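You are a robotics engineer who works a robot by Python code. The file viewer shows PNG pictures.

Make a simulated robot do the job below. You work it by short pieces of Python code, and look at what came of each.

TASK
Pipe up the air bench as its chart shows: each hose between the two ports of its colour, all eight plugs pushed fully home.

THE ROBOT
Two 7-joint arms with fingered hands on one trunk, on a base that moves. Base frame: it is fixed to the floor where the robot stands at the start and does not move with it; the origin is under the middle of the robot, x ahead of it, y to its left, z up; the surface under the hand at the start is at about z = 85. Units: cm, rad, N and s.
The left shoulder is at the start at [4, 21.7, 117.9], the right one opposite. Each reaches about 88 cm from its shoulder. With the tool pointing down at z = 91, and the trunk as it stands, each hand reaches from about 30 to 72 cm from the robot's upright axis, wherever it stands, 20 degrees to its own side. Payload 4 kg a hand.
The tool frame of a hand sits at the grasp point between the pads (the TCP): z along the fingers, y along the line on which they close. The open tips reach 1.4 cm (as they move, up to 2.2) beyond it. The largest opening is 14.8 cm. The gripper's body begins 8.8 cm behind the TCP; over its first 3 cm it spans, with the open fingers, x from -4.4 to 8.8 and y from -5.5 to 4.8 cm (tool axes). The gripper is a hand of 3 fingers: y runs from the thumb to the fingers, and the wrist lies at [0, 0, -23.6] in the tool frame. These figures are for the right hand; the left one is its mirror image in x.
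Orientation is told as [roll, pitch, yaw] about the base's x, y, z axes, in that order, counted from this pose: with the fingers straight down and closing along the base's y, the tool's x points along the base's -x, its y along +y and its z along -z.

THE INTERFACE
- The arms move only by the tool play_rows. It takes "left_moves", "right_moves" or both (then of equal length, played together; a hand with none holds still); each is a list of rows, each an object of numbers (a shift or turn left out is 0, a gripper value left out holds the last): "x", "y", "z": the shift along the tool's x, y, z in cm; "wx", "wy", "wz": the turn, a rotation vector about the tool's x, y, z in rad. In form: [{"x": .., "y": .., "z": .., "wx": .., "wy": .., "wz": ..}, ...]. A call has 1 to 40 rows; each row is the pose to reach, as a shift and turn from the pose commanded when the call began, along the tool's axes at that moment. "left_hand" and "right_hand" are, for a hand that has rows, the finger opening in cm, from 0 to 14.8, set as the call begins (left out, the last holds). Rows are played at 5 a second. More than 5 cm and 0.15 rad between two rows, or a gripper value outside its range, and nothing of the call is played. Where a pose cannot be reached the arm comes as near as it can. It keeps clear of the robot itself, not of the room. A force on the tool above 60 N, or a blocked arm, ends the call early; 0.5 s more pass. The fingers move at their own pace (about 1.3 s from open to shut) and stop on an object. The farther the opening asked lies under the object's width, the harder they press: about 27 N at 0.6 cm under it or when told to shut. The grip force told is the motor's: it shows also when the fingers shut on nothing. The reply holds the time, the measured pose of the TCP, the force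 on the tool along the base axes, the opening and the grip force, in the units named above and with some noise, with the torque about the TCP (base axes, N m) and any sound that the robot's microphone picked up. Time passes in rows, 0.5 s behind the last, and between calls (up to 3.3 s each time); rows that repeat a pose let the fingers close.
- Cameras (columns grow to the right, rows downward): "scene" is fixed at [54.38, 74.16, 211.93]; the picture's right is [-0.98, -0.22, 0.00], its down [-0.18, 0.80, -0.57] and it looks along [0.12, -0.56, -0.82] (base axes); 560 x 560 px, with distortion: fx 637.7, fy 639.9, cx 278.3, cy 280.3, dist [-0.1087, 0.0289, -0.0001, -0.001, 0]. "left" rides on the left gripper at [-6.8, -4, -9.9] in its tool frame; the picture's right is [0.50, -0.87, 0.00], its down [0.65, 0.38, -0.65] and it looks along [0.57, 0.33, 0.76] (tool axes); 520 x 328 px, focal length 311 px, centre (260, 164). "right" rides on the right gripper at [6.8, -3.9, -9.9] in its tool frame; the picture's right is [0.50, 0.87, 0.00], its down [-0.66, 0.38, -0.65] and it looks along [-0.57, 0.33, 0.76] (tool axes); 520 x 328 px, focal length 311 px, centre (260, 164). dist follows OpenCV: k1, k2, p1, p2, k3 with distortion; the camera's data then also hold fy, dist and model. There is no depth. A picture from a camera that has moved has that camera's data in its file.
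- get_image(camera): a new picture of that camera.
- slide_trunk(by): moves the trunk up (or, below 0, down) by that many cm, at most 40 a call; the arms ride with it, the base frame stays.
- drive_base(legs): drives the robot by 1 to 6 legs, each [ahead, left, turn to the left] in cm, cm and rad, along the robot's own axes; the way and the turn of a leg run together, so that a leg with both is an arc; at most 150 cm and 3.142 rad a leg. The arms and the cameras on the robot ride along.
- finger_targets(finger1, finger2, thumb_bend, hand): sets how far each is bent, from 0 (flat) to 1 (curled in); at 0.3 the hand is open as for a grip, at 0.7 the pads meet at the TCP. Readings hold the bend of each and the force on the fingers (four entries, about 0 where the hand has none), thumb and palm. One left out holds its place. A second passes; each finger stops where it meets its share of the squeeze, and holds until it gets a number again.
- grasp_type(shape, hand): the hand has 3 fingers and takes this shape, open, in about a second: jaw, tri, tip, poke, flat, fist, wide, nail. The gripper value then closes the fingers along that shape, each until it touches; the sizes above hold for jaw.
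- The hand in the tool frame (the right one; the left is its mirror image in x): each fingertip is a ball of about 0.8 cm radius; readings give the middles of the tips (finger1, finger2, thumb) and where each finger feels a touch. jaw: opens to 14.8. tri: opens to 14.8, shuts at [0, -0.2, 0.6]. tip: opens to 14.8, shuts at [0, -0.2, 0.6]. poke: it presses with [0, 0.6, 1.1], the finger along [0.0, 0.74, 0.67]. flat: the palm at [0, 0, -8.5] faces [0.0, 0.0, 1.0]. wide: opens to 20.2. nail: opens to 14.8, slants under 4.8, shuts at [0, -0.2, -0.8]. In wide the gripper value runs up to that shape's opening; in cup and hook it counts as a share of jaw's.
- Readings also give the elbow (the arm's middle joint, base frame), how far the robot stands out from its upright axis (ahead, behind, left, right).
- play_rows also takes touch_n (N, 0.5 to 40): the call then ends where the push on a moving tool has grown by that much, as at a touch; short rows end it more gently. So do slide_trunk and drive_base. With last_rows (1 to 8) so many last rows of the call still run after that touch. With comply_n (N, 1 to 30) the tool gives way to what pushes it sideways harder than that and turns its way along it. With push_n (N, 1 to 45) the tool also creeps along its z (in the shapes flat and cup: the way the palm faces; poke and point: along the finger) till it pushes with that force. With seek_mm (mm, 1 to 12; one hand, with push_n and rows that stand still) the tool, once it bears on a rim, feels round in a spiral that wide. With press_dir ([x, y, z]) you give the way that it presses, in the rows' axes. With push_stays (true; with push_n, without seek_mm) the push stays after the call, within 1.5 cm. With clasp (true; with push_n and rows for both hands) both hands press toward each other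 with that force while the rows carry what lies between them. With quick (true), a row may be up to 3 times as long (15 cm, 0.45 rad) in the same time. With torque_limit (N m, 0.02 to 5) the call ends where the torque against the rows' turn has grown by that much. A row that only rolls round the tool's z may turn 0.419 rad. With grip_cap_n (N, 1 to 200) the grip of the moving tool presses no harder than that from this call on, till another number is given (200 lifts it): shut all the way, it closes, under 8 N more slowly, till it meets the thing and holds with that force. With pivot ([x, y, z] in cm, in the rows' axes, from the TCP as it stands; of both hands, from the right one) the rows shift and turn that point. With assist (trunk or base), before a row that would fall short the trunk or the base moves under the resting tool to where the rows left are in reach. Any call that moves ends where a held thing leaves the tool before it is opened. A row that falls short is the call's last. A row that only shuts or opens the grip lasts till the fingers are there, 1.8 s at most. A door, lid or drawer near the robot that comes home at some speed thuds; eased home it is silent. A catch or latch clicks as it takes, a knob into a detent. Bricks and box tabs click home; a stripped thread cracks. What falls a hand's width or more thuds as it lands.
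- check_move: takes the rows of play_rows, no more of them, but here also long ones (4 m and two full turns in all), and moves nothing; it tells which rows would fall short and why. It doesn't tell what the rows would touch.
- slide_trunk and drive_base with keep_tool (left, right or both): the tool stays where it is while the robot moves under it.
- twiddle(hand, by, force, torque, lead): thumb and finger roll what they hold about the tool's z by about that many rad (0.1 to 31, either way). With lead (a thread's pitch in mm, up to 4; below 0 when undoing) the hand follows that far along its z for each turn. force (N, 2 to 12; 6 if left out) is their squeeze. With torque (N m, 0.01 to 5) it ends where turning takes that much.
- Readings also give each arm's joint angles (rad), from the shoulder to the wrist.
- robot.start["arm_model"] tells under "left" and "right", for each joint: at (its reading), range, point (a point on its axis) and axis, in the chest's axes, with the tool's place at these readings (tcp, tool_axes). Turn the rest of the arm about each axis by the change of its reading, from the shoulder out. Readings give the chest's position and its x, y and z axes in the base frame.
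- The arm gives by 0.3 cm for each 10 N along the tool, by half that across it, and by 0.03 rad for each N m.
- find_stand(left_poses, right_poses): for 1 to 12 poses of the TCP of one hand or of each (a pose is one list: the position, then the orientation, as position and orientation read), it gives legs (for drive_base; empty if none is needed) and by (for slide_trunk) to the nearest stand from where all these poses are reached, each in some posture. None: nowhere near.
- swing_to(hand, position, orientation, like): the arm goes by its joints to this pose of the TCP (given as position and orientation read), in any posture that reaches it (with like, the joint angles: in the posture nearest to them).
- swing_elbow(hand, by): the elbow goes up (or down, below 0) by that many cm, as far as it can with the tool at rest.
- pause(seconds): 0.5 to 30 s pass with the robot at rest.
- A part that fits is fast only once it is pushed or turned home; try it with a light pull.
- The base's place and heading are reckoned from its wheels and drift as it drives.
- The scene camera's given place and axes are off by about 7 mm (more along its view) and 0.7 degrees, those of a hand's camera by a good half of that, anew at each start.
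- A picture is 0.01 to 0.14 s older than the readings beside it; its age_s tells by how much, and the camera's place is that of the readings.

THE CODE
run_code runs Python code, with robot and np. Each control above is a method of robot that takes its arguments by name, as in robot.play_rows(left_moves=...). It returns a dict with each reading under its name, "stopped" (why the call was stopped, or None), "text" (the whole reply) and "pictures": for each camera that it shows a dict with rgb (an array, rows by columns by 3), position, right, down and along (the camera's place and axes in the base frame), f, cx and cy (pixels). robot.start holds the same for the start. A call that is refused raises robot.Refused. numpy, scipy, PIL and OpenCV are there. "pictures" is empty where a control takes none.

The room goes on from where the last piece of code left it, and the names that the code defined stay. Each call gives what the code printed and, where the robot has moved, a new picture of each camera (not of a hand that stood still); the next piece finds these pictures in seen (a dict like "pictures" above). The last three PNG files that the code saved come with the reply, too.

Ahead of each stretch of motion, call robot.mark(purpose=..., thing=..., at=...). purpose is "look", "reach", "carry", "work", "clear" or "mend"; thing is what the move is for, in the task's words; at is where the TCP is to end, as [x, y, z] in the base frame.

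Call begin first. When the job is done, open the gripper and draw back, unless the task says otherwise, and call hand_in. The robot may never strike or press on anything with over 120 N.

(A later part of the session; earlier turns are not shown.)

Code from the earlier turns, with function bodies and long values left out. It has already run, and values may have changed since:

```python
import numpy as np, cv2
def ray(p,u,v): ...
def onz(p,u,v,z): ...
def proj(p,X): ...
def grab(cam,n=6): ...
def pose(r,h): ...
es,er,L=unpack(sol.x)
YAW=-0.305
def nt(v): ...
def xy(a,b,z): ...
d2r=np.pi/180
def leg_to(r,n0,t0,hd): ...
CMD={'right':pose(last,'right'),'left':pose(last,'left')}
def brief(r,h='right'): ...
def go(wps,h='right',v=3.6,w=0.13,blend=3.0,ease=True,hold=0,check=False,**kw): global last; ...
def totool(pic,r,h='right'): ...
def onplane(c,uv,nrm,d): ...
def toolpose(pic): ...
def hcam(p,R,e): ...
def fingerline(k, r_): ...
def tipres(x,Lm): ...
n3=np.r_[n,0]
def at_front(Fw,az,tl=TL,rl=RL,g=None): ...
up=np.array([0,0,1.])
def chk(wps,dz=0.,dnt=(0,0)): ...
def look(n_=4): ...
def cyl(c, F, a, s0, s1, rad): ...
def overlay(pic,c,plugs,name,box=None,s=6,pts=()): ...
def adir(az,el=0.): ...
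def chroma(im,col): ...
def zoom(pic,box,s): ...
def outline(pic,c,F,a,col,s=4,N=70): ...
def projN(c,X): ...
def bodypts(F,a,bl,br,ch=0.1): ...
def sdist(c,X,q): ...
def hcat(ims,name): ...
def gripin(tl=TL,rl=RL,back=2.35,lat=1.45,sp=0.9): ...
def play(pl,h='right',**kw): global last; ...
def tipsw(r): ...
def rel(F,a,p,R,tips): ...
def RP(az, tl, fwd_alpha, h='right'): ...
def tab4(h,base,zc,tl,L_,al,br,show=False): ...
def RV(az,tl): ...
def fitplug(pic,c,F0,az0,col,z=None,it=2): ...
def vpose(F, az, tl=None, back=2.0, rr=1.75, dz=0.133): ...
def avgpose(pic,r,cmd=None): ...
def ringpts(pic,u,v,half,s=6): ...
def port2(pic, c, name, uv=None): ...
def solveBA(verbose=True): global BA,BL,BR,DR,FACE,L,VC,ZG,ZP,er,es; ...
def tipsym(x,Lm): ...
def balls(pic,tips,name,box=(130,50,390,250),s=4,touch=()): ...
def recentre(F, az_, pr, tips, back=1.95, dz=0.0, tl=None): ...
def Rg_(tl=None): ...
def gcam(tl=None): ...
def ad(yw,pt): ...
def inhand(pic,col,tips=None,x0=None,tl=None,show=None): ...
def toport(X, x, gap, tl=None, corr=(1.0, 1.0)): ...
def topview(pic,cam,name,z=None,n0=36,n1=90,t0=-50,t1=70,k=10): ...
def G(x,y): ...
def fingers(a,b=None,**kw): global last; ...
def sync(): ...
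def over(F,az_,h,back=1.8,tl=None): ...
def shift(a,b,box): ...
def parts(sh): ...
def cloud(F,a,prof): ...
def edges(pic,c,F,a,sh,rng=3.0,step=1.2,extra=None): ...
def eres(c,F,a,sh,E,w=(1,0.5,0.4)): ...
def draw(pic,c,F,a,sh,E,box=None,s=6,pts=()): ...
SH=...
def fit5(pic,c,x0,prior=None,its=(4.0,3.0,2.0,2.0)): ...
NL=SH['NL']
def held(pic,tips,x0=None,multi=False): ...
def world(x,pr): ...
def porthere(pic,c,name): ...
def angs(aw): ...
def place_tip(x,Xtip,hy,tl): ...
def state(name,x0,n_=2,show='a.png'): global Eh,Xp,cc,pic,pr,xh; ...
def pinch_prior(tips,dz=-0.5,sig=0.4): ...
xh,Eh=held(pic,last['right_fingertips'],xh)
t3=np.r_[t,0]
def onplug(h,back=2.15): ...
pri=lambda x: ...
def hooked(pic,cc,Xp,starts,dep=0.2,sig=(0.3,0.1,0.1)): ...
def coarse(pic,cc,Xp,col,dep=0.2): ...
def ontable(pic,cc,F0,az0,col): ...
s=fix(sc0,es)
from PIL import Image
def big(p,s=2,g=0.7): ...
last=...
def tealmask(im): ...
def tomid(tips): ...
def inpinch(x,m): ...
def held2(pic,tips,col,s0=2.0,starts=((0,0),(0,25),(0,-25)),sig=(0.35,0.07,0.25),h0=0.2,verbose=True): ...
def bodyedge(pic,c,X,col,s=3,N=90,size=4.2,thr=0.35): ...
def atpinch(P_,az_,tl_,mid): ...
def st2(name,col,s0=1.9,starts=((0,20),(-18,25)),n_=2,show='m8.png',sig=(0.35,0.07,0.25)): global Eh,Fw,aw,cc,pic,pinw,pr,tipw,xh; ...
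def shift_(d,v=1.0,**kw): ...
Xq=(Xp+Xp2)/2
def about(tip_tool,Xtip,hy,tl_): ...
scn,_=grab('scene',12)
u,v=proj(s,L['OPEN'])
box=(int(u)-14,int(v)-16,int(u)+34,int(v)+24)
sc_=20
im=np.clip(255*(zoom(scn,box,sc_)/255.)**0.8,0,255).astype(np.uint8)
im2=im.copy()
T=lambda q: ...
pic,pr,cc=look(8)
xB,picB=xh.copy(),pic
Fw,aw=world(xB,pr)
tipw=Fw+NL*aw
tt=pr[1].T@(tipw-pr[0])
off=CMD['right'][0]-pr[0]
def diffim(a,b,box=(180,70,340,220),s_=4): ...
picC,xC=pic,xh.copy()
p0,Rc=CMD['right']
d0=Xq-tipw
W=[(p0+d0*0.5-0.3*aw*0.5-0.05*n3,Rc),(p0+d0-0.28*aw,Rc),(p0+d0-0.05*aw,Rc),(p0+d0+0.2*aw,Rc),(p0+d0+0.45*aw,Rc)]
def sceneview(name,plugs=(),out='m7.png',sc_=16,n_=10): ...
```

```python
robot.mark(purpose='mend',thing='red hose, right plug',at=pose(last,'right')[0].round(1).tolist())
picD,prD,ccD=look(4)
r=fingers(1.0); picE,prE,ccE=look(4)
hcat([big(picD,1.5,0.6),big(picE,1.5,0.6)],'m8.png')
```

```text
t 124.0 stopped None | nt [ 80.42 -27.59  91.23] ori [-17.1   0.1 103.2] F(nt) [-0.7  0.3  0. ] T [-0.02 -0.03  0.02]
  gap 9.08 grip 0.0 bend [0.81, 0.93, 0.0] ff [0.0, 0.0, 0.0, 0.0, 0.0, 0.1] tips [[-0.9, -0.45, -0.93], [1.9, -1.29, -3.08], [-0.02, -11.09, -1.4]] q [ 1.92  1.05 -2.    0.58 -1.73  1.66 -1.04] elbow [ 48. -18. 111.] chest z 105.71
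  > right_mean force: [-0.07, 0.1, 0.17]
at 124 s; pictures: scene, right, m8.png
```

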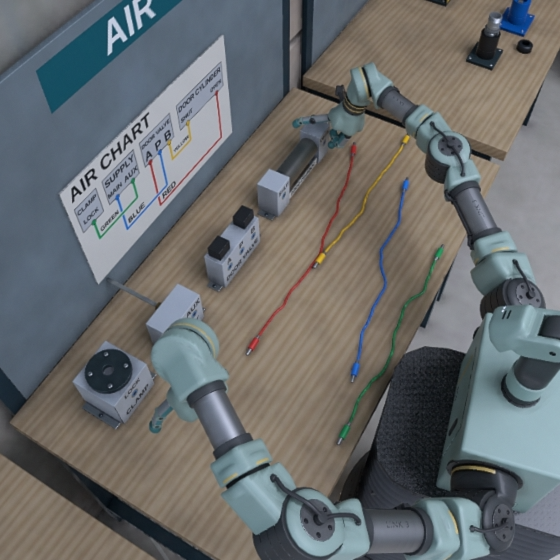

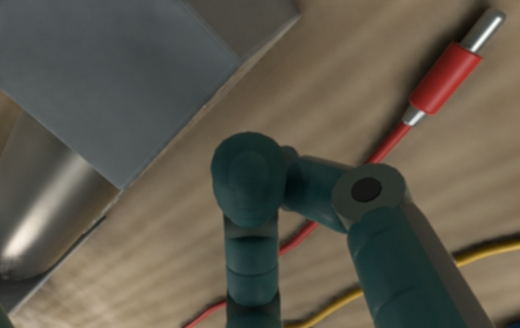

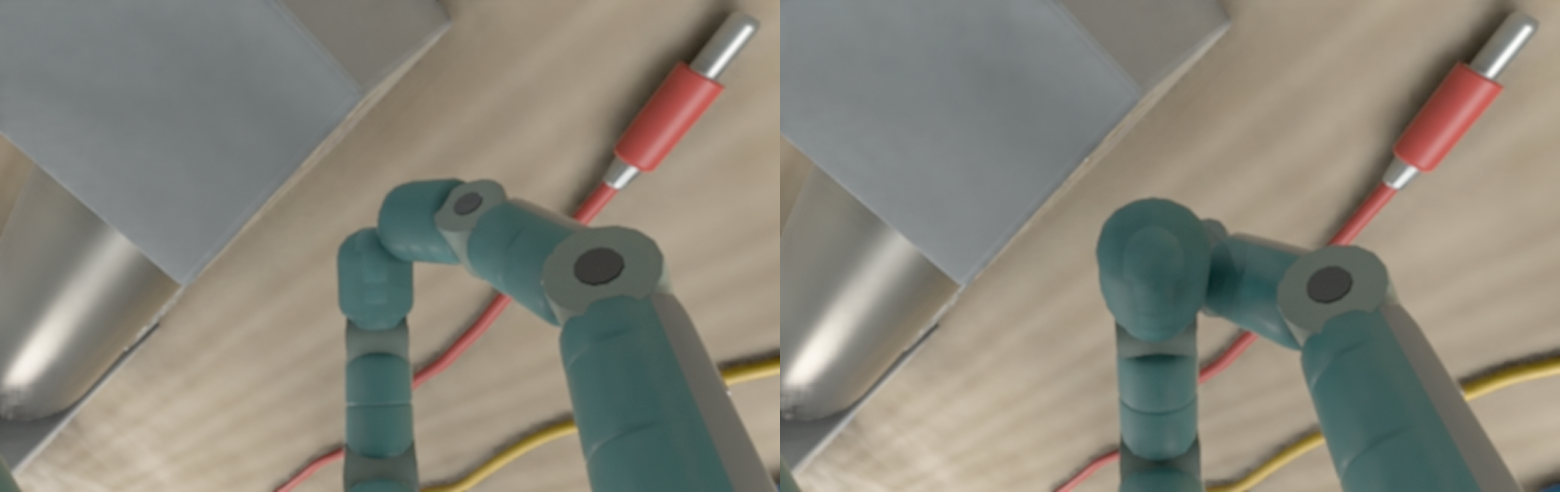

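```python
pic,pr,cc=look(4)
F0=onz(cc,468,50,ZG); B0=onz(cc,425,105,ZG); d_=nt(F0-B0); az0=np.arctan2(d_[1],d_[0]); print(nt(F0),az0/d2r)
Fp,azp,E=ontable(pic,cc,F0,az0,'red'); Fp[2]=ZG
scn,_=grab('scene',6); topview(scn,s,'m9.png')
```

```text
[ 77.459 -35.227  85.684] -67.65268425087422
plug front [ 77.52 -35.25  85.68] az -69.2 res 0.19
 edge fit [ 77.57 -35.23  85.79] -69.1 0.15
at 124 s; pictures: m9.png
```

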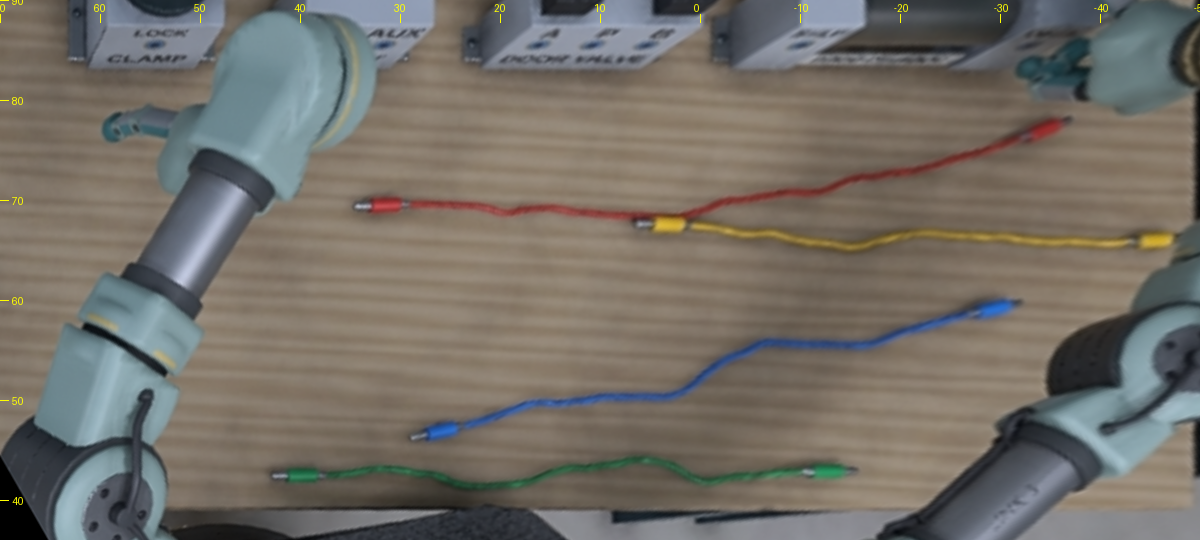

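```python
sync(); TP=5*d2r
pg,Rg=over(Fp,azp,-0.1,2.1,TP); robot.mark(purpose='mend',thing='red hose, right plug',at=pg.round(1).tolist())
r=go([(xy(77.5,-28.5,93.5),RV(0,17*d2r)),(xy(73.5,-31,93),RV(-40*d2r,10*d2r))],w=0.14)
if r['stopped'] is None:
    last=r=robot.grasp_type(shape='nail',hand='right'); brief(r)
    r=go([over(Fp,azp,3.8,2.1,TP)],v=1.2,w=0.08,hold=1,right_hand=2.4,grip_cap_n=4)
    if r['stopped'] is None:
        last=r=robot.finger_targets(hand='right',thumb_bend=0); brief(r)
        pic,pr,cc=look(4); F_,az_,E=ontable(pic,cc,Fp,azp,'red'); F_[2]=ZG
        print(rel(F_,adir(az_),*pr,r['right_fingertips']).round(2))
```

```text
t 127.0 stopped None | nt [ 73.47 -30.94  92.94] ori [-10.   -0.2  49.7] F(nt) [-0.5 -0.4  0.2] T [-0.    0.01  0.01]
  gap 8.85 grip 0.0 bend [0.89, 1.0, 0.0] ff [0.0, 0.1, 0.1, 0.1, 0.0, 0.1] tips [[-1.33, -0.74, -2.57], [1.93, -1.24, -5.1], [-0.02, -11.09, -1.4]] q [ 2.13  1.19 -2.1   0.9  -2.09  1.86 -0.03] elbow [ 43. -22. 113.] chest z 105.71
  > right joints allow a turn about the tool's z of: [3.142, -2.967]
t 127.9 stopped None | nt [ 73.49 -30.95  92.94] ori [-10.   -0.2  49.7] F(nt) [ 0.8 -0.6  0.3] T [0.02 0.02 0.01]
  gap 13.98 grip 0.0 bend [0.32, 0.32, 0.32] ff [0.1, 0.0, 0.0, 0.1, 0.1, 0.0] tips [[6.67, 3.87, 0.76], [-6.73, 3.86, 0.62], [-0.05, -8.04, 0.52]] q [ 2.13  1.19 -2.1   0.9  -2.09  1.86 -0.03] elbow [ 43. -22. 113.] chest z 105.71
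t 129.9 stopped None | nt [ 75.75 -32.86  90.72] ori [-7.  -0.6 32.9] F(nt) [-1.1  0.2 -0.4] T [ 0.01 -0.04 -0.03]
  gap 4.38 grip 0.1 bend [0.67, 0.66, 0.45] ff [0.1, 0.0, 0.1, 0.0, 0.0, 0.0] tips [[2.06, 1.08, -0.84], [-2.07, 1.22, -0.72], [0.02, -3.24, -0.58]] q [ 1.85  0.94 -2.05  0.26 -1.93  1.88 -0.11] elbow [ 51. -15. 111.] chest z 105.71
  > right hand out of reach, approached as far as the arm can: row 6 (row 6: the arm is stretched; short by 0.8 cm and 0.07 rad)
  > right joints allow a turn about the tool's z of: [3.142, -2.967]
t 131.8 stopped None | nt [ 75.77 -32.8   90.74] ori [-7.  -0.5 32.9] F(nt) [-0.2  0.3  0.8] T [0.02 0.02 0.01]
  gap 4.59 grip 0.0 bend [0.69, 0.69, 0.37] ff [0.1, 0.0, 0.0, 0.1, 0.1, 0.1] tips [[1.7, 0.97, -0.81], [-1.73, 1.0, -0.78], [-0.04, -4.82, 0.22]] q [ 1.85  0.93 -2.06  0.25 -1.93  1.88 -0.12] elbow [ 51. -14. 111.] chest z 105.71
  > right_mean force: [-0.13, -0.4, 0.04]
plug front [ 77.43 -35.27  85.68] az -69.2 res 0.15
 edge fit [ 77.53 -35.15  85.44] -69.1 0.19
[[-3.5  -2.77  5.71]
 [-4.24  0.58  5.71]
 [ 1.88  0.15  5.42]]
at 132 s; pictures: scene, right
```

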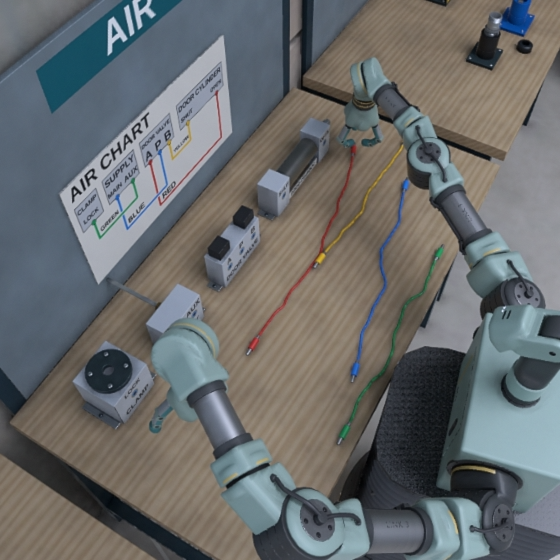

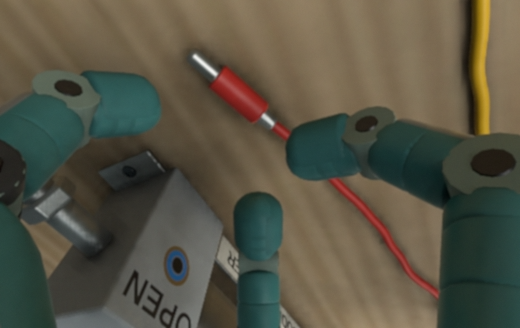

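```python
def standxy(n0,t0,hd): b=xy(n0,t0,0); return (b[0],b[1],YAW+hd)
PL=[('redR',xy(77,-34,85.2),-69*d2r+YAW),('yelR',xy(66,-44.2,85.2),-91*d2r+YAW),('yelL',xy(67.5,2.6,85.2),90*d2r+YAW),('redL',xy(69.4,32.4,85.2),90*d2r+YAW),('bluR',xy(59,-28.5,85.2),-74*d2r+YAW),('grnR',xy(42.7,-12,85.2),-90*d2r+YAW)]
PP=[(k,L[k]-3*n3,YAW) for k in ('OPEN','SHUT','B','P','A','AUX')]
for st_ in ((14.5,13,0.1),(14.5,16,0.1),(14.5,13,0.2)):
    print(st_); tab4('right',standxy(*st_),105.7,5*d2r,PL,270*d2r,1); tab4('right',standxy(*st_),105.7,30*d2r,PP,270*d2r,1); tab4('right',standxy(*st_),105.7,50*d2r,PP,270*d2r,1)
print(leg_to(last,14.5,14,0.12), last['robot x, y, heading'])
picS1,prS1,ccS1=pic,pr,cc
for nm in ('OPEN',):
    uv,X,rad=port2(pic,cc,nm); o_,d_=ray(cc,*uv); print(nm,'on z',nt(o_+d_*(ZP-o_[2])/d_[2]).round(2),'on face',nt(X).round(2),'map',nt(L[nm]).round(2),rad)
```

```text
(14.5, 13, 0.1)
right (np.float64(17.734592089952443), np.float64(8.04575934284616), -0.205) 105.7 5 270 1 redR:0.76 yelR:0.66 yelL:0.83 redL:0.15 bluR:0.58 grnR:0.00(!3.0)
right (np.float64(17.734592089952443), np.float64(8.04575934284616), -0.205) 105.7 30 270 1 OPEN:0.63 SHUT:0.56 B:0.59 P:0.63 A:0.52 AUX:0.00
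right (np.float64(17.734592089952443), np.float64(8.04575934284616), -0.205) 105.7 50 270 1 OPEN:0.45 SHUT:0.16 B:0.24 P:0.30 A:0.26 AUX:0.12
(14.5, 16, 0.1)
right (np.float64(18.635471615580226), np.float64(10.907300200549342), -0.205) 105.7 5 270 1 redR:0.74 yelR:0.67 yelL:0.81 redL:0.27 bluR:0.61 grnR:0.00(!2.7)
right (np.float64(18.635471615580226), np.float64(10.907300200549342), -0.205) 105.7 30 270 1 OPEN:0.65 SHUT:0.56 B:0.58 P:0.59 A:0.60 AUX:0.15
right (np.float64(18.635471615580226), np.float64(10.907300200549342), -0.205) 105.7 50 270 1 OPEN:0.53 SHUT:0.17 B:0.22 P:0.26 A:0.30 AUX:0.20
(14.5, 13, 0.2)
right (np.float64(17.734592089952443), np.float64(8.04575934284616), -0.10499999999999998) 105.7 5 270 1 redR:0.69 yelR:0.58 yelL:0.73 redL:0.33 bluR:0.52 grnR:0.00(!4.3)
right (np.float64(17.734592089952443), np.float64(8.04575934284616), -0.10499999999999998) 105.7 30 270 1 OPEN:0.65 SHUT:0.56 B:0.54 P:0.60 A:0.58 AUX:0.20
right (np.float64(17.734592089952443), np.float64(8.04575934284616), -0.10499999999999998) 105.7 50 270 1 OPEN:0.44 SHUT:0.11 B:0.20 P:0.26 A:0.32 AUX:0.24
[-2.27, -14.5, -0.079] [22.38, 23.01, -0.106]
OPEN on z [ 83.24 -28.15  90.39] on face [ 83.28 -28.11  90.35] map [ 83.28 -28.24  90.39] 0.7828695538780867
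at 132 s; pictures: none, as the robot has not moved
```

```python
F_S1=F_.copy(); X_S1=X.copy()
last=r=robot.drive_base(legs=[leg_to(last,14.5,14,0.12)],keep_tool='both'); brief(r); print(r['robot x, y, heading'],nt(np.array(r['left_position'])).round(1)); sync()
pic,pr,cc=look(6)
uv,X,rad=port2(pic,cc,'OPEN'); o_,d_=ray(cc,*uv); print('on z',nt(o_+d_*(ZP-o_[2])/d_[2]).round(2),'on face',nt(X).round(2),rad)
F_,az_,E=ontable(pic,cc,Fp,azp,'red')
```

```text
t 136.1 stopped None | nt [ 75.53 -32.99  90.87] ori [-7.3 -0.3 32.7] F(nt) [-0.3 -0.1  0.4] T [0.   0.   0.01]
  gap 8.94 grip 0.0 bend [0.69, 0.69, 0.34] ff [0.0, 0.0, 0.0, 0.1, 0.0, 0.0] tips [[1.7, 0.97, -0.81], [-1.73, 1.0, -0.78], [-0.02, -9.36, -0.32]] q [ 2.01  0.96 -2.07  1.11 -1.99  1.82  0.63] elbow [ 45. -33. 114.] chest z 105.52
[17.95, 8.74, -0.184] [ 61.4  58.1 109.8]
on z [ 83.3  -28.12  90.39] on face [ 83.28 -28.14  90.4 ] 0.7846409869910806
plug front [ 77.44 -35.28  85.68] az -69.1 res 0.12
 edge fit [ 77.51 -35.2   85.53] -69.1 0.14
at 136 s; pictures: scene, right
```

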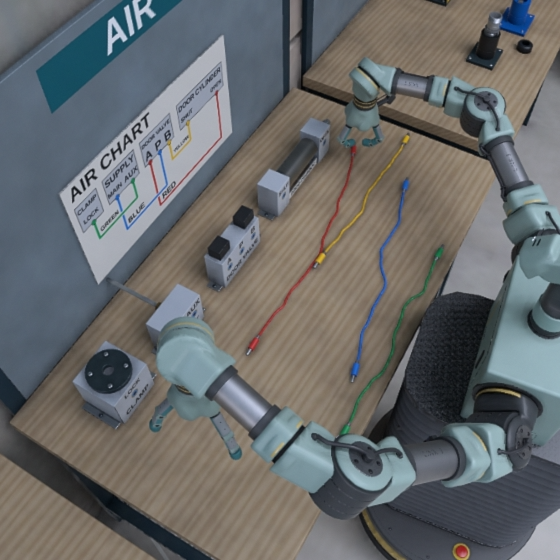

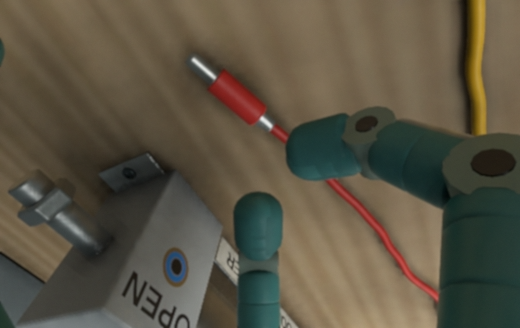

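```python
Fp=xy(77.48,-35.24,ZG); azp=-69.1*d2r; TIPO=np.array([0,0.99,-0.8])
robot.mark(purpose='reach',thing='red hose, right plug',at=over(Fp,azp,-0.1,2.1,TP)[0].round(1).tolist())
r=go([over(Fp,azp,2.6,2.1,TP),over(Fp,azp,0.7,2.1,TP)],v=1.3,w=0.07,blend=1.0,grip_cap_n=200)
pic,pr,cc=look(3); F_,az_,E=ontable(pic,cc,Fp,azp,'red'); F_[2]=ZG; rl=rel(F_,adir(az_),*pr,r['right_fingertips']); print(rl.round(2))
if r['stopped'] is None and abs(rl[:2,1].mean())<0.35:
    CMD['right']=(pr[0],CMD['right'][1])
    r=play([over(F_,az_,h_,2.1,TP) for h_ in (0.3,0.05,-0.1,-0.22,-0.34,-0.45)],touch_n=3,grip_cap_n=5)
    pic,pr,cc=look(3); F_,az_,E=ontable(pic,cc,Fp,azp,'red'); F_[2]=ZG; print(rel(F_,adir(az_),*pr,r['right_fingertips']).round(2))
```

```text
t 137.8 stopped None | nt [ 77.03 -34.21  85.81] ori [-5.   0.  20.9] F(nt) [0.  0.5 0.6] T [-0.02 -0.02 -0.02]
  gap 10.8 grip 0.1 bend [0.69, 0.69, 0.0] ff [0.1, 0.0, 0.0, 0.0, 0.0, 0.0] tips [[1.7, 0.97, -0.81], [-1.73, 1.0, -0.78], [-0.02, -11.17, -1.45]] q [ 1.84  0.9  -2.02  0.9  -1.92  1.77  0.73] elbow [ 48. -31. 111.] chest z 105.52
  > right joints allow a turn about the tool's z of: [2.269, -3.665]
plug front [ 77.37 -35.27  85.68] az -69.6 res 0.24
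 edge fit [ 77.38 -35.26  85.69] -68.5 0.19
[[-2.16 -1.6   0.88]
 [-2.15  1.83  0.84]
 [ 9.9  -0.01  2.57]]
t 139.7 stopped stopped in row 6 (right hand): the force on the tool changed by as much as was asked; the commanded pose now lies on the row's line, as far along as the tool got | nt [ 77.21 -34.22  84.95] ori [-4.9  0.1 21.3] F(nt) [0.3 0.2 1.6] T [-0.   -0.03 -0.02]
  gap 10.84 grip 0.5 bend [0.69, 0.7, 0.0] ff [0.3, 1.1, 0.0, 0.1, 0.1, 0.0] tips [[1.81, 1.07, -0.95], [-1.71, 0.91, -0.84], [-0.02, -11.17, -1.45]] q [ 1.83  0.9  -2.02  0.9  -1.92  1.75  0.73] elbow [ 48. -31. 111.] chest z 105.52
  > right_touch: [-, [-1.48, 1.11, -0.1], -]
  > right joints allow a turn about the tool's z of: [2.269, -3.665]
  > stopped in row 6 (right hand): the force on the tool changed by as much as was asked; the commanded pose now lies on the row's line, as far along as the tool got
plug front [ 77.45 -35.33  85.68] az -69.3 res 0.2
 edge fit [ 77.49 -35.26  85.62] -68.8 0.16
[[-2.25 -1.72  0.12]
 [-2.08  1.8   0.01]
 [ 9.9   0.13  1.66]]
at 140 s; pictures: scene, right
```

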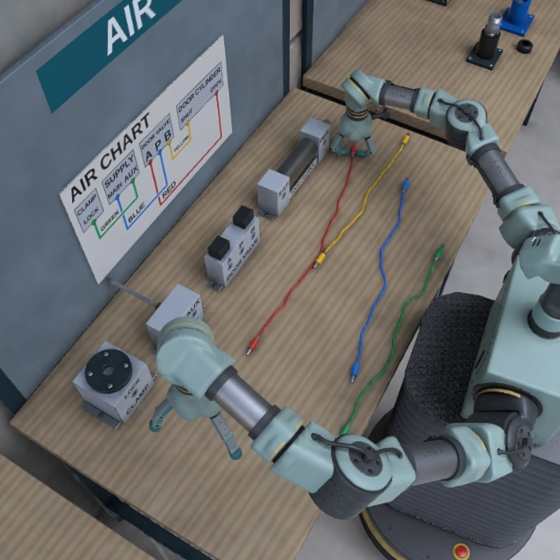

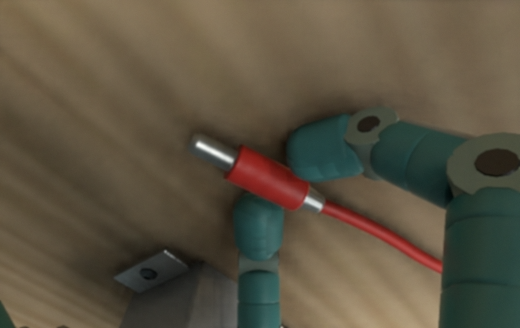

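```python
r=fingers(1.0)
pic,pr,cc=look(3); x_,E,q_=held2(pic,r['right_fingertips'],'red',s0=2.1,starts=((0,25),),sig=(0.35,0.07,0.5)); Fw,aw=world(x_,pr); print(nt(Fw).round(2),angs(aw).round(1),tipsw(r).round(2))
draw(pic,cc,Fw,aw,SH,E,s=5).save('m8.png')
```

```text
t 140.9 stopped None | nt [ 77.19 -34.27  84.9 ] ori [-4.9  0.1 21.3] F(nt) [ 0.4 -0.4  0. ] T [-0.02  0.    0.03]
  gap 10.5 grip 1.1 bend [0.72, 0.72, 0.0] ff [1.3, 1.3, 0.0, 0.0, 0.0, 0.0] tips [[1.4, 0.74, -0.96], [-1.29, 0.74, -1.02], [-0.02, -11.17, -1.45]] q [ 1.83  0.91 -2.02  0.9  -1.92  1.75  0.73] elbow [ 48. -31. 111.] chest z 105.52
  > right_mean force: [0.08, 0.25, 0.86]
  > right_touch: [[0.8, 0.76, -0.79], [-0.59, 0.67, -0.84], -]
 costs [(np.float64(35.0), [-11.0, 34.0])] 
 body: tip [ 1.84 -0.62  2.38] [-11.1  34. ] [ 2.04 -0.02  0.12] 
 edge: tip [ 2.   -0.35  2.14] [-6.3 30.4] pinch s,l,h [ 2.02 -0.05  0.17] cost 10.5 sec 0.87
[ 77.4  -35.46  85.81] [-74.1   5.5] [[ 75.59 -34.01  85.8 ]
 [ 78.1  -33.03  85.85]
 [ 81.21 -44.52  87.3 ]]
at 141 s; pictures: scene, right, m8.png
```

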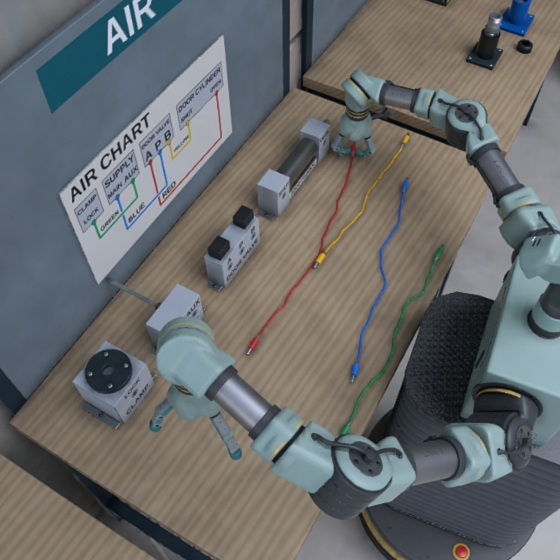

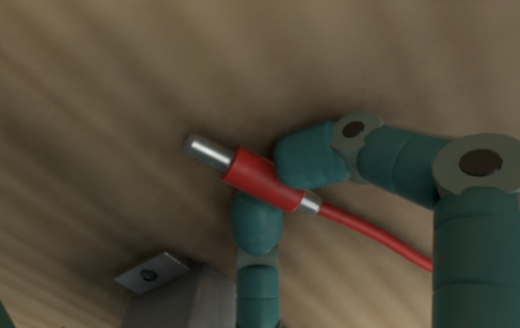

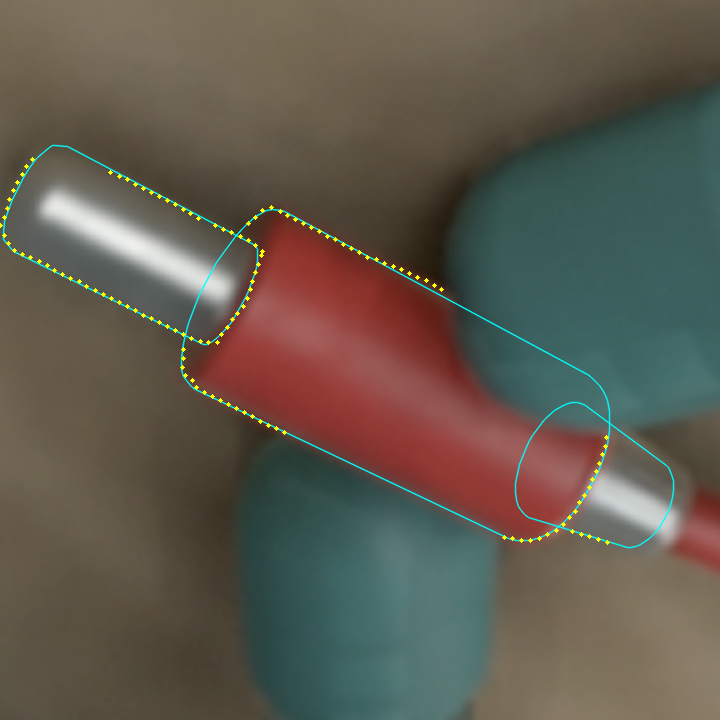

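```python
robot.mark(purpose='carry',thing='red hose, right plug to CYLINDER OPEN',at=(L['OPEN']-4*n3).round(1).tolist())
sync(); p0,Rc=CMD['right']
r=play([(p0+up*h_,Rc) for h_ in (0.0,0.05,0.2,0.5,0.9,1.3,1.5)])
pic,pr,cc=look(1); x_,E,q_=held2(pic,r['right_fingertips'],'red',s0=2.1,starts=((0,25),),sig=(0.35,0.07,0.5)); Fw,aw=world(x_,pr); print(nt(Fw).round(2),angs(aw).round(1),tipsw(r).round(2))
draw(pic,cc,Fw,aw,SH,E,s=5).save('m8.png')
```

```text
t 142.9 stopped None | nt [ 77.01 -34.35  86.58] ori [-5.   0.1 21.3] F(nt) [ 0.2 -0.  -0.3] T [ 0.02 -0.04 -0.02]
  gap 10.43 grip 1.1 bend [0.72, 0.72, 0.0] ff [1.3, 1.5, 0.1, 0.0, 0.0, 0.0] tips [[1.43, 0.75, -1.07], [-1.29, 0.74, -1.02], [-0.02, -11.17, -1.45]] q [ 1.86  0.9  -2.03  0.89 -1.93  1.78  0.71] elbow [ 48. -31. 111.] chest z 105.52
  > right_touch: [[0.73, 0.68, -0.89], [-0.73, 0.73, -0.85], -]
  > right joints allow a turn about the tool's z of: [2.269, -3.665]
 costs [(np.float64(16.4), [-10.0, 36.0])] 
 body: tip [ 1.77 -0.57  2.54] [-10.1  36.3] [ 2.07 -0.03  0.15] 
 edge: tip [ 1.84 -0.46  2.47] [-7.9 35.2] pinch s,l,h [ 2.07 -0.03  0.16] cost 6.9 sec 0.79
[ 77.21 -35.55  87.73] [-75.2  10.4] [[ 75.37 -34.08  87.58]
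 [ 77.91 -33.11  87.53]
 [ 81.02 -44.59  89.01]]
at 143 s; pictures: scene, right, m8.png
```

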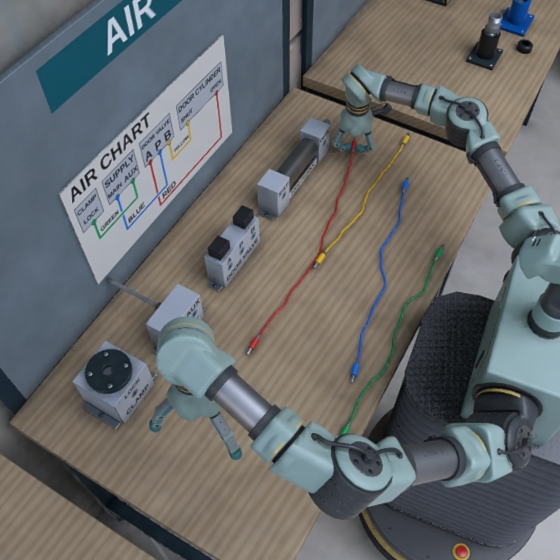

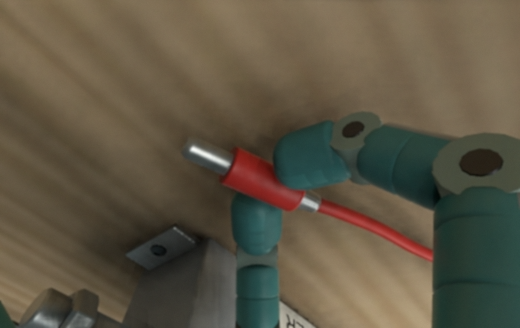

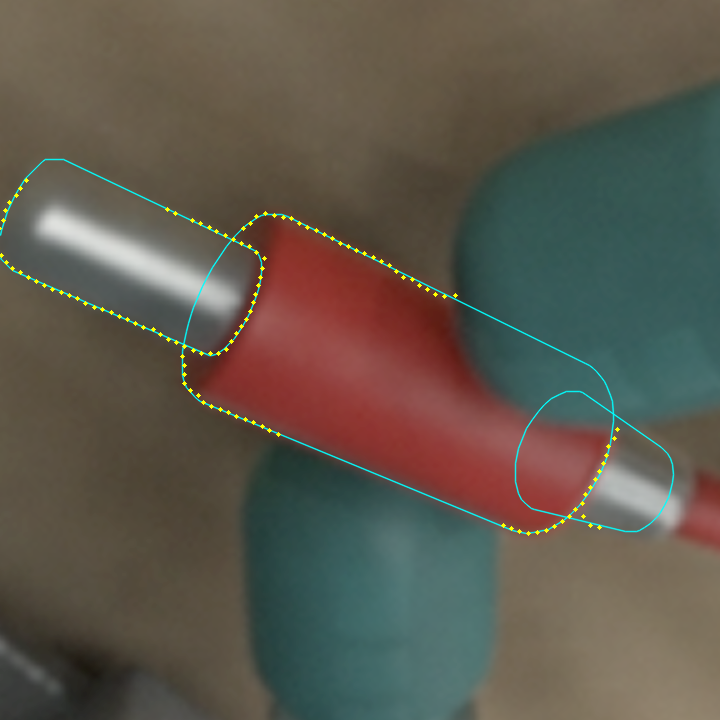

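```python
mid=np.mean(np.array(last['right_fingertips'])[:2],0); m=tomid(last['right_fingertips']); CMD['right']=(pr[0],CMD['right'][1])
L['OPEN']=xy(83.29,-28.14,90.42)
r=go([atpinch((76.8,-33.0,89.3),-58,24,mid),atpinch((77.6,-30.5,90.0),-25,33,mid),atpinch((78.5,-28.0,89.7),6,33,mid)],w=0.125,blend=1.5,grip_cap_n=10)
st2('OPEN','red',s0=2.1,starts=((0,0),(-10,20)),n_=1,sig=(0.3,0.07,0.4))
try: Xp=porthere(pic,cc,'OPEN')
except Exception as e: print('port',e)
sceneview('OPEN',[(Fw,aw)],n_=4)
```

```text
t 146.3 stopped None | nt [ 79.68 -27.71  89.18] ori [-33.1   0.   96.4] F(nt) [ 1.1  0.1 -0.6] T [ 0.02  0.01 -0.03]
  gap 10.51 grip 1.5 bend [0.72, 0.72, 0.0] ff [1.5, 1.4, 0.2, 0.0, 0.1, 0.0] tips [[1.43, 0.75, -1.07], [-1.29, 0.56, -1.03], [0.02, -11.2, -1.54]] q [ 1.98  1.19 -2.02  1.54 -1.94  1.12  0.09] elbow [ 40. -38. 111.] chest z 105.35
  > right_touch: [[0.72, 0.67, -0.8], [-0.66, 0.76, -0.85], -]
  > right joints allow a turn about the tool's z of: [2.967, -3.142]
 costs [(np.float64(36.2), [-13.0, 23.0]), (np.float64(36.2), [-13.0, 23.0])] 
 body: tip [ 2.2  -0.52  1.44] [-12.6  22.7] [ 1.86 -0.28  0.48] 
 edge: tip [ 2.23 -0.69  1.67] [-12.8  22.7] pinch s,l,h [ 2.01 -0.13  0.29] cost 12.2 sec 1.01
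tip-port (n,t,z) [-1.44 -0.03  0.53] plug yaw,pitch [-6.7 25.7] pinch-port [-4.74  0.23 -0.74]
OPEN seen [ 83.18 -28.1   90.39] map [ 83.29 -28.14  90.42] ring 0.79
at 146 s; pictures: scene, right, m8.png, m7.png
```

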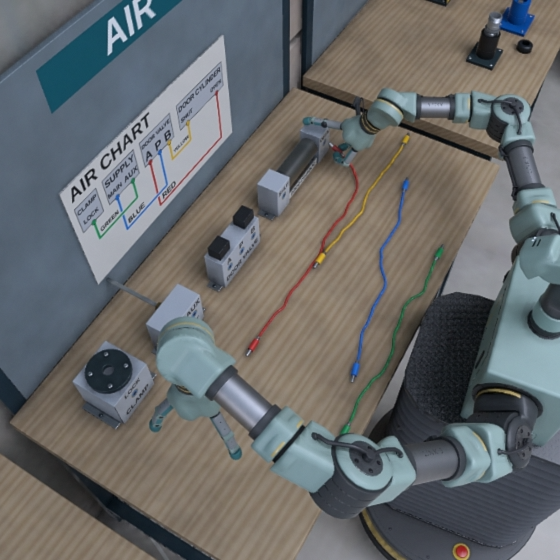

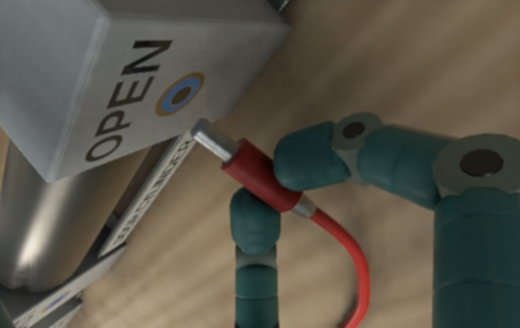

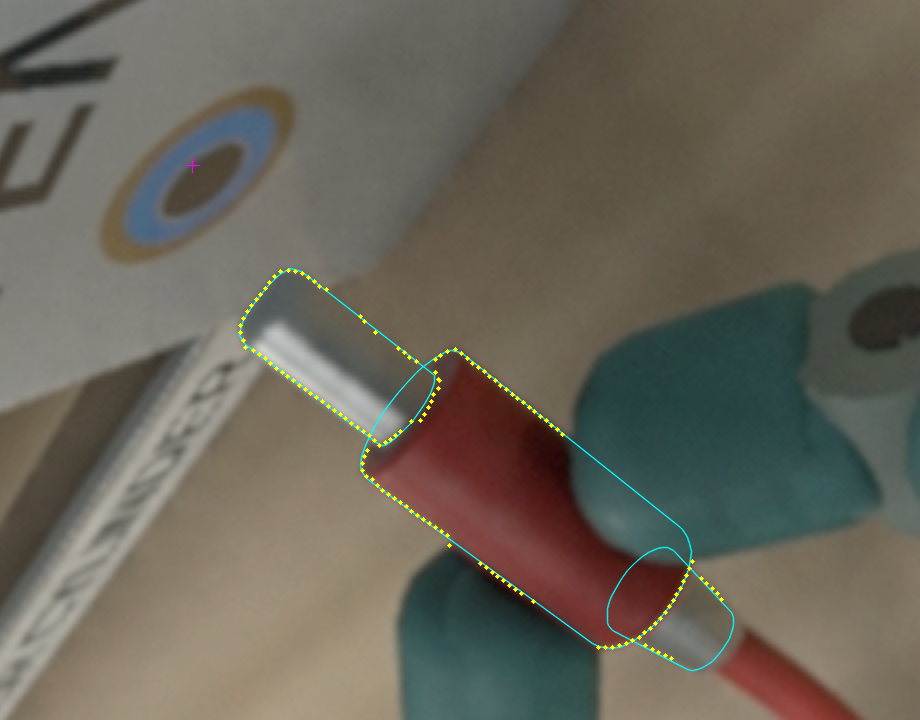

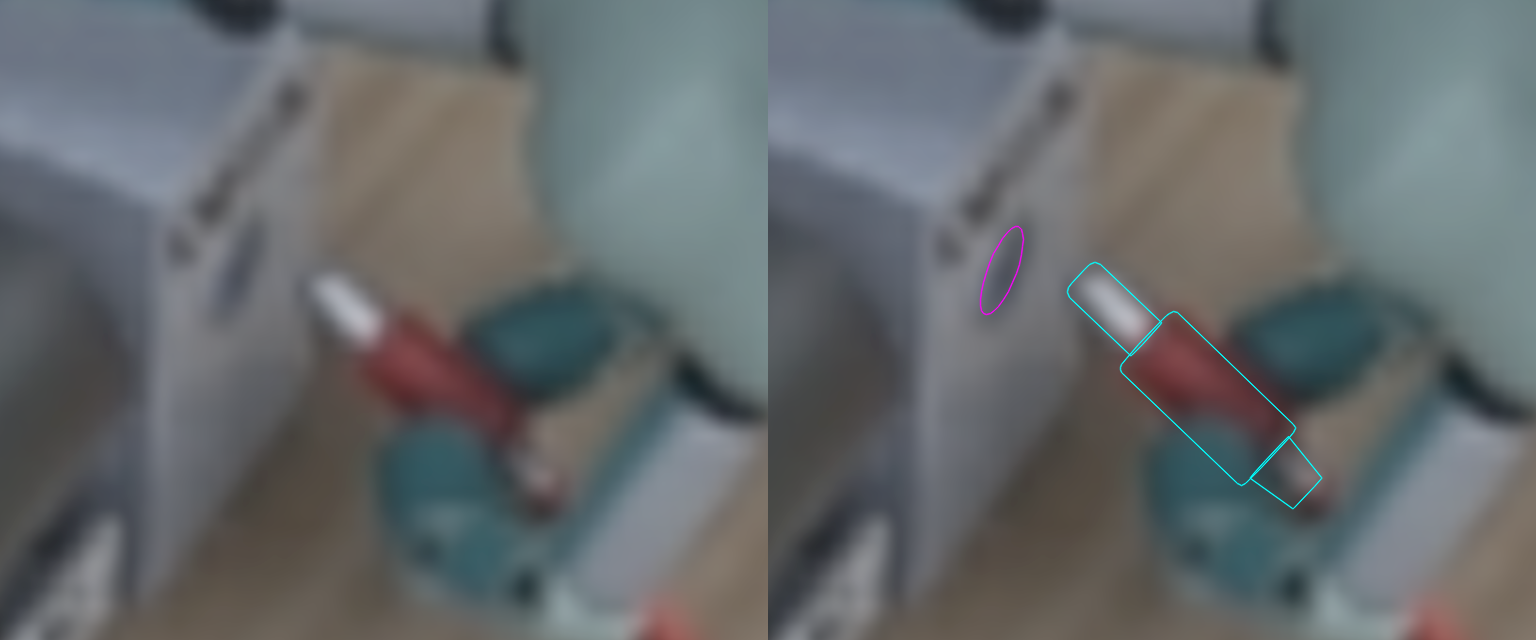

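```python
picA,xA=pic,xh.copy(); Xq=Xp.copy()
p0,Rc=CMD['right']; d=Xq-0.5*aw-0.03*up-tipw
r=play([(p0+d*f_,Rc) for f_ in (0.3,0.75,1.0)])
st2('OPEN','red',s0=2.05,starts=((-12,22),),n_=1,sig=(0.3,0.07,0.4))
try: Xp=porthere(pic,cc,'OPEN')
except Exception as e: print('port',e)
print('tip-hole',nt(tipw-Xp).round(2)); hcat(diffim(picA,pic),'m9.png'); sceneview('OPEN',[(Fw,aw)],n_=4)
```

```text
t 147.3 stopped None | nt [ 80.47 -27.66  88.32] ori [-33.1   0.   96.4] F(nt) [ 0.5 -0.3 -0.1] T [ 0.   -0.01 -0.01]
  gap 10.5 grip 1.3 bend [0.72, 0.72, 0.0] ff [1.3, 1.2, 0.1, 0.0, 0.0, 0.1] tips [[1.43, 0.75, -1.07], [-1.29, 0.56, -1.03], [0.02, -11.2, -1.54]] q [ 1.95  1.17 -2.02  1.51 -1.93  1.09  0.09] elbow [ 41. -38. 110.] chest z 105.35
  > right_touch: [[0.63, 0.64, -0.62], [-0.66, 0.75, -0.8], -]
  > right joints allow a turn about the tool's z of: [2.967, -3.142]
 costs [(np.float64(44.3), [-12.0, 5.0])] 
 body: tip [ 2.49 -0.62  0.46] [-12.2   5.5] [ 2.06 -0.22  0.46] 
 edge: tip [ 2.4  -0.87  1.02] [-15.1  14. ] pinch s,l,h [ 2.05 -0.14  0.45] cost 9.4 sec 0.89
tip-port (n,t,z) [-0.37 -0.07 -0.94] plug yaw,pitch [-9. 17.] pinch-port [-3.89  0.35 -1.57]
OPEN seen [ 83.22 -28.14  90.39] map [ 83.29 -28.14  90.42] ring 0.79
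tip-hole [-0.3  -0.07 -0.91]
at 147 s; pictures: scene, right, m8.png, m9.png, m7.png
```

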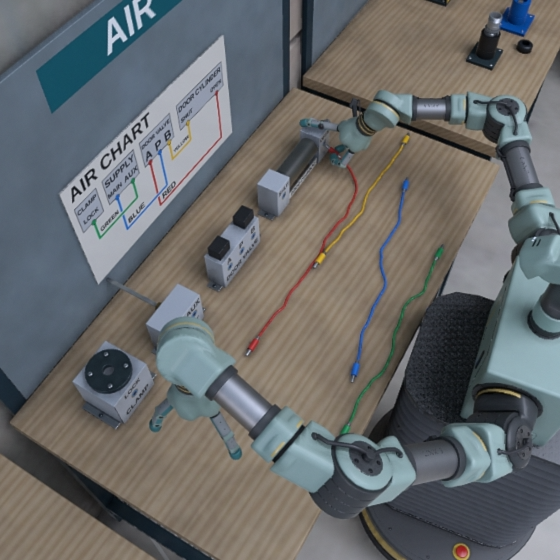

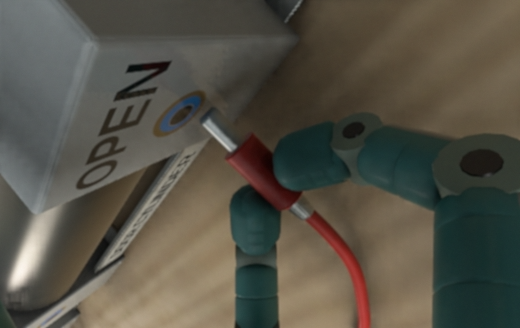

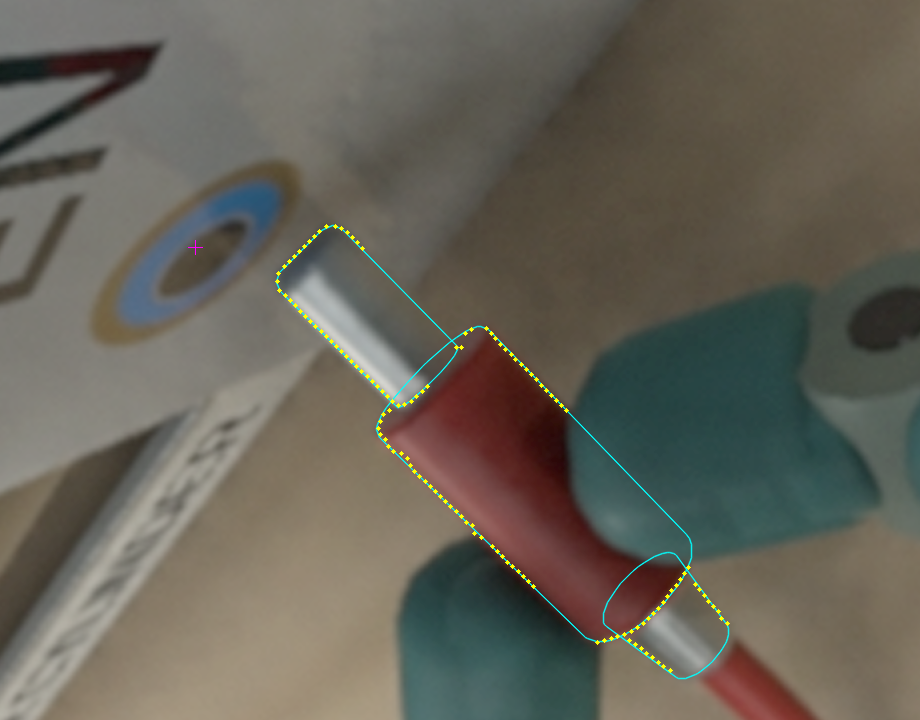

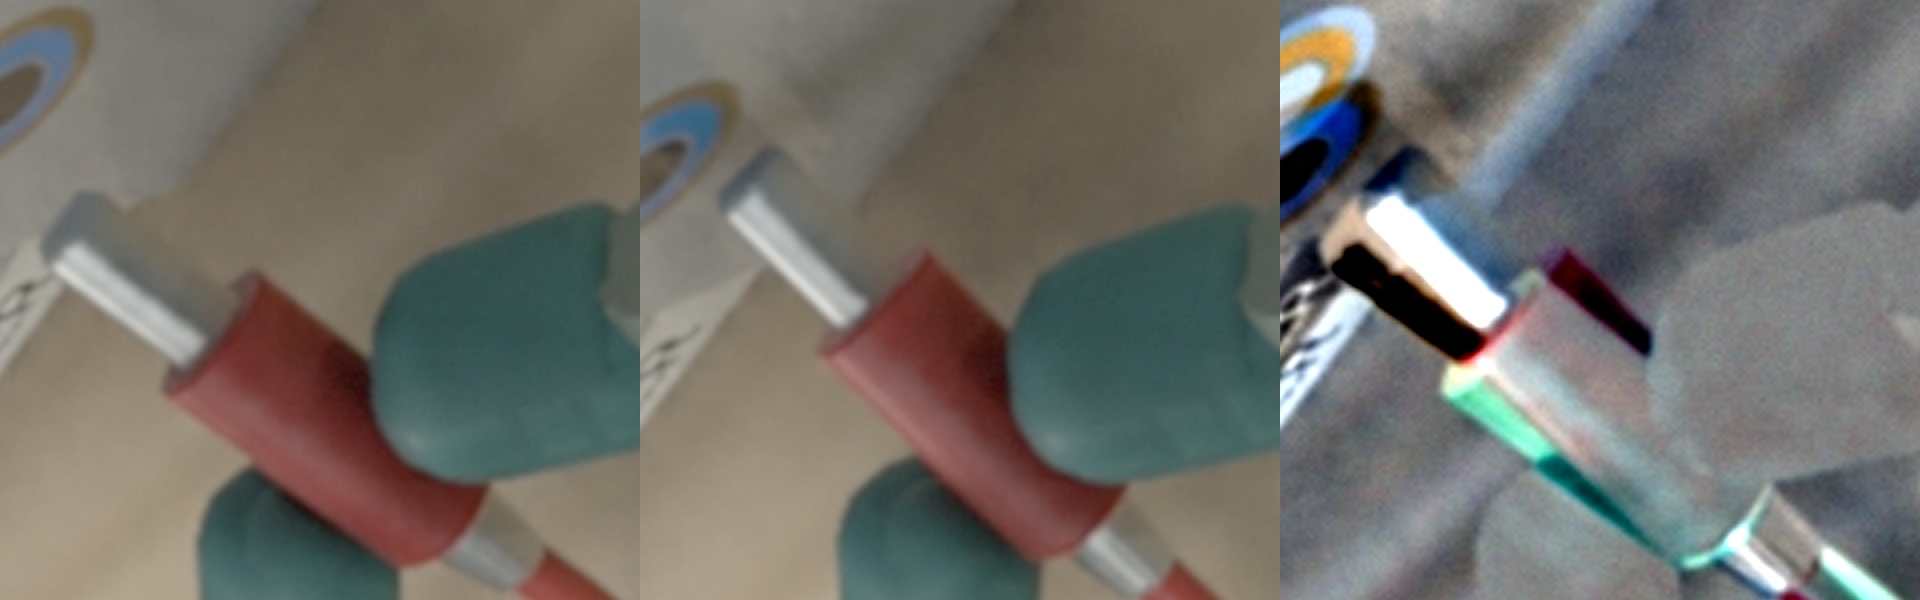

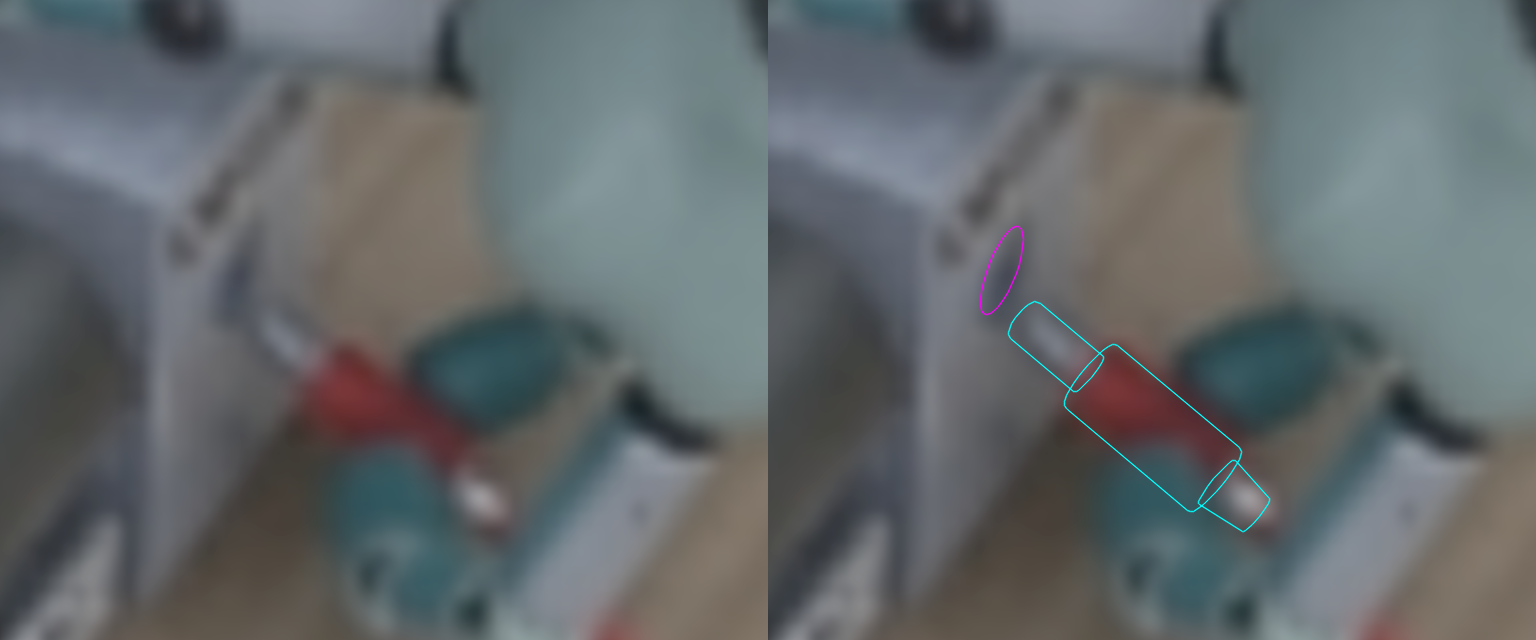

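```python
picA,xA=pic,xh.copy(); Xq=Xp.copy()
p0,Rc=CMD['right']; d=xy(-0.08,0.1,0.78)
r=play([(p0+d*f_,Rc) for f_ in (0.55,1.0)])
st2('OPEN','red',s0=2.05,starts=((-14,14),),n_=1,sig=(0.3,0.07,0.4))
try: Xp=porthere(pic,cc,'OPEN')
except Exception as e: print('port',e)
print('tip-hole',nt(tipw-Xp).round(2)); hcat(diffim(picA,pic),'m9.png'); sceneview('OPEN',[(Fw,aw)],n_=4)
```

```text
t 148.2 stopped None | nt [ 80.49 -27.59  89.13] ori [-33.1   0.   96.4] F(nt) [-0.8  0.5 -0.5] T [ 0.04  0.02 -0.02]
  gap 10.5 grip 1.1 bend [0.72, 0.72, 0.0] ff [1.4, 1.2, 0.0, 0.0, 0.1, 0.1] tips [[1.43, 0.75, -1.07], [-1.29, 0.56, -1.03], [0.02, -11.2, -1.54]] q [ 1.96  1.17 -2.01  1.51 -1.93  1.12  0.08] elbow [ 40. -38. 110.] chest z 105.35
  > right_touch: [[0.71, 0.7, -0.6], [-0.72, 0.75, -0.88], -]
  > right joints allow a turn about the tool's z of: [2.967, -3.142]
 costs [(np.float64(46.3), [-11.0, 6.0])] 
 body: tip [ 2.49 -0.6   0.55] [-11.1   5.9] [ 2.07 -0.16  0.4 ] 
 edge: tip [ 2.35 -0.9   1.15] [-15.8  16.3] pinch s,l,h [ 2.03 -0.14  0.45] cost 9.3 sec 0.79
tip-port (n,t,z) [-0.49 -0.08 -0.03] plug yaw,pitch [-9.7 19.3] pinch-port [-3.96  0.37 -0.79]
OPEN seen [ 83.24 -28.15  90.39] map [ 83.29 -28.14  90.42] ring 0.78
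tip-hole [-0.44 -0.07 -0.  ]
at 148 s; pictures: scene, right, m8.png, m9.png, m7.png
```

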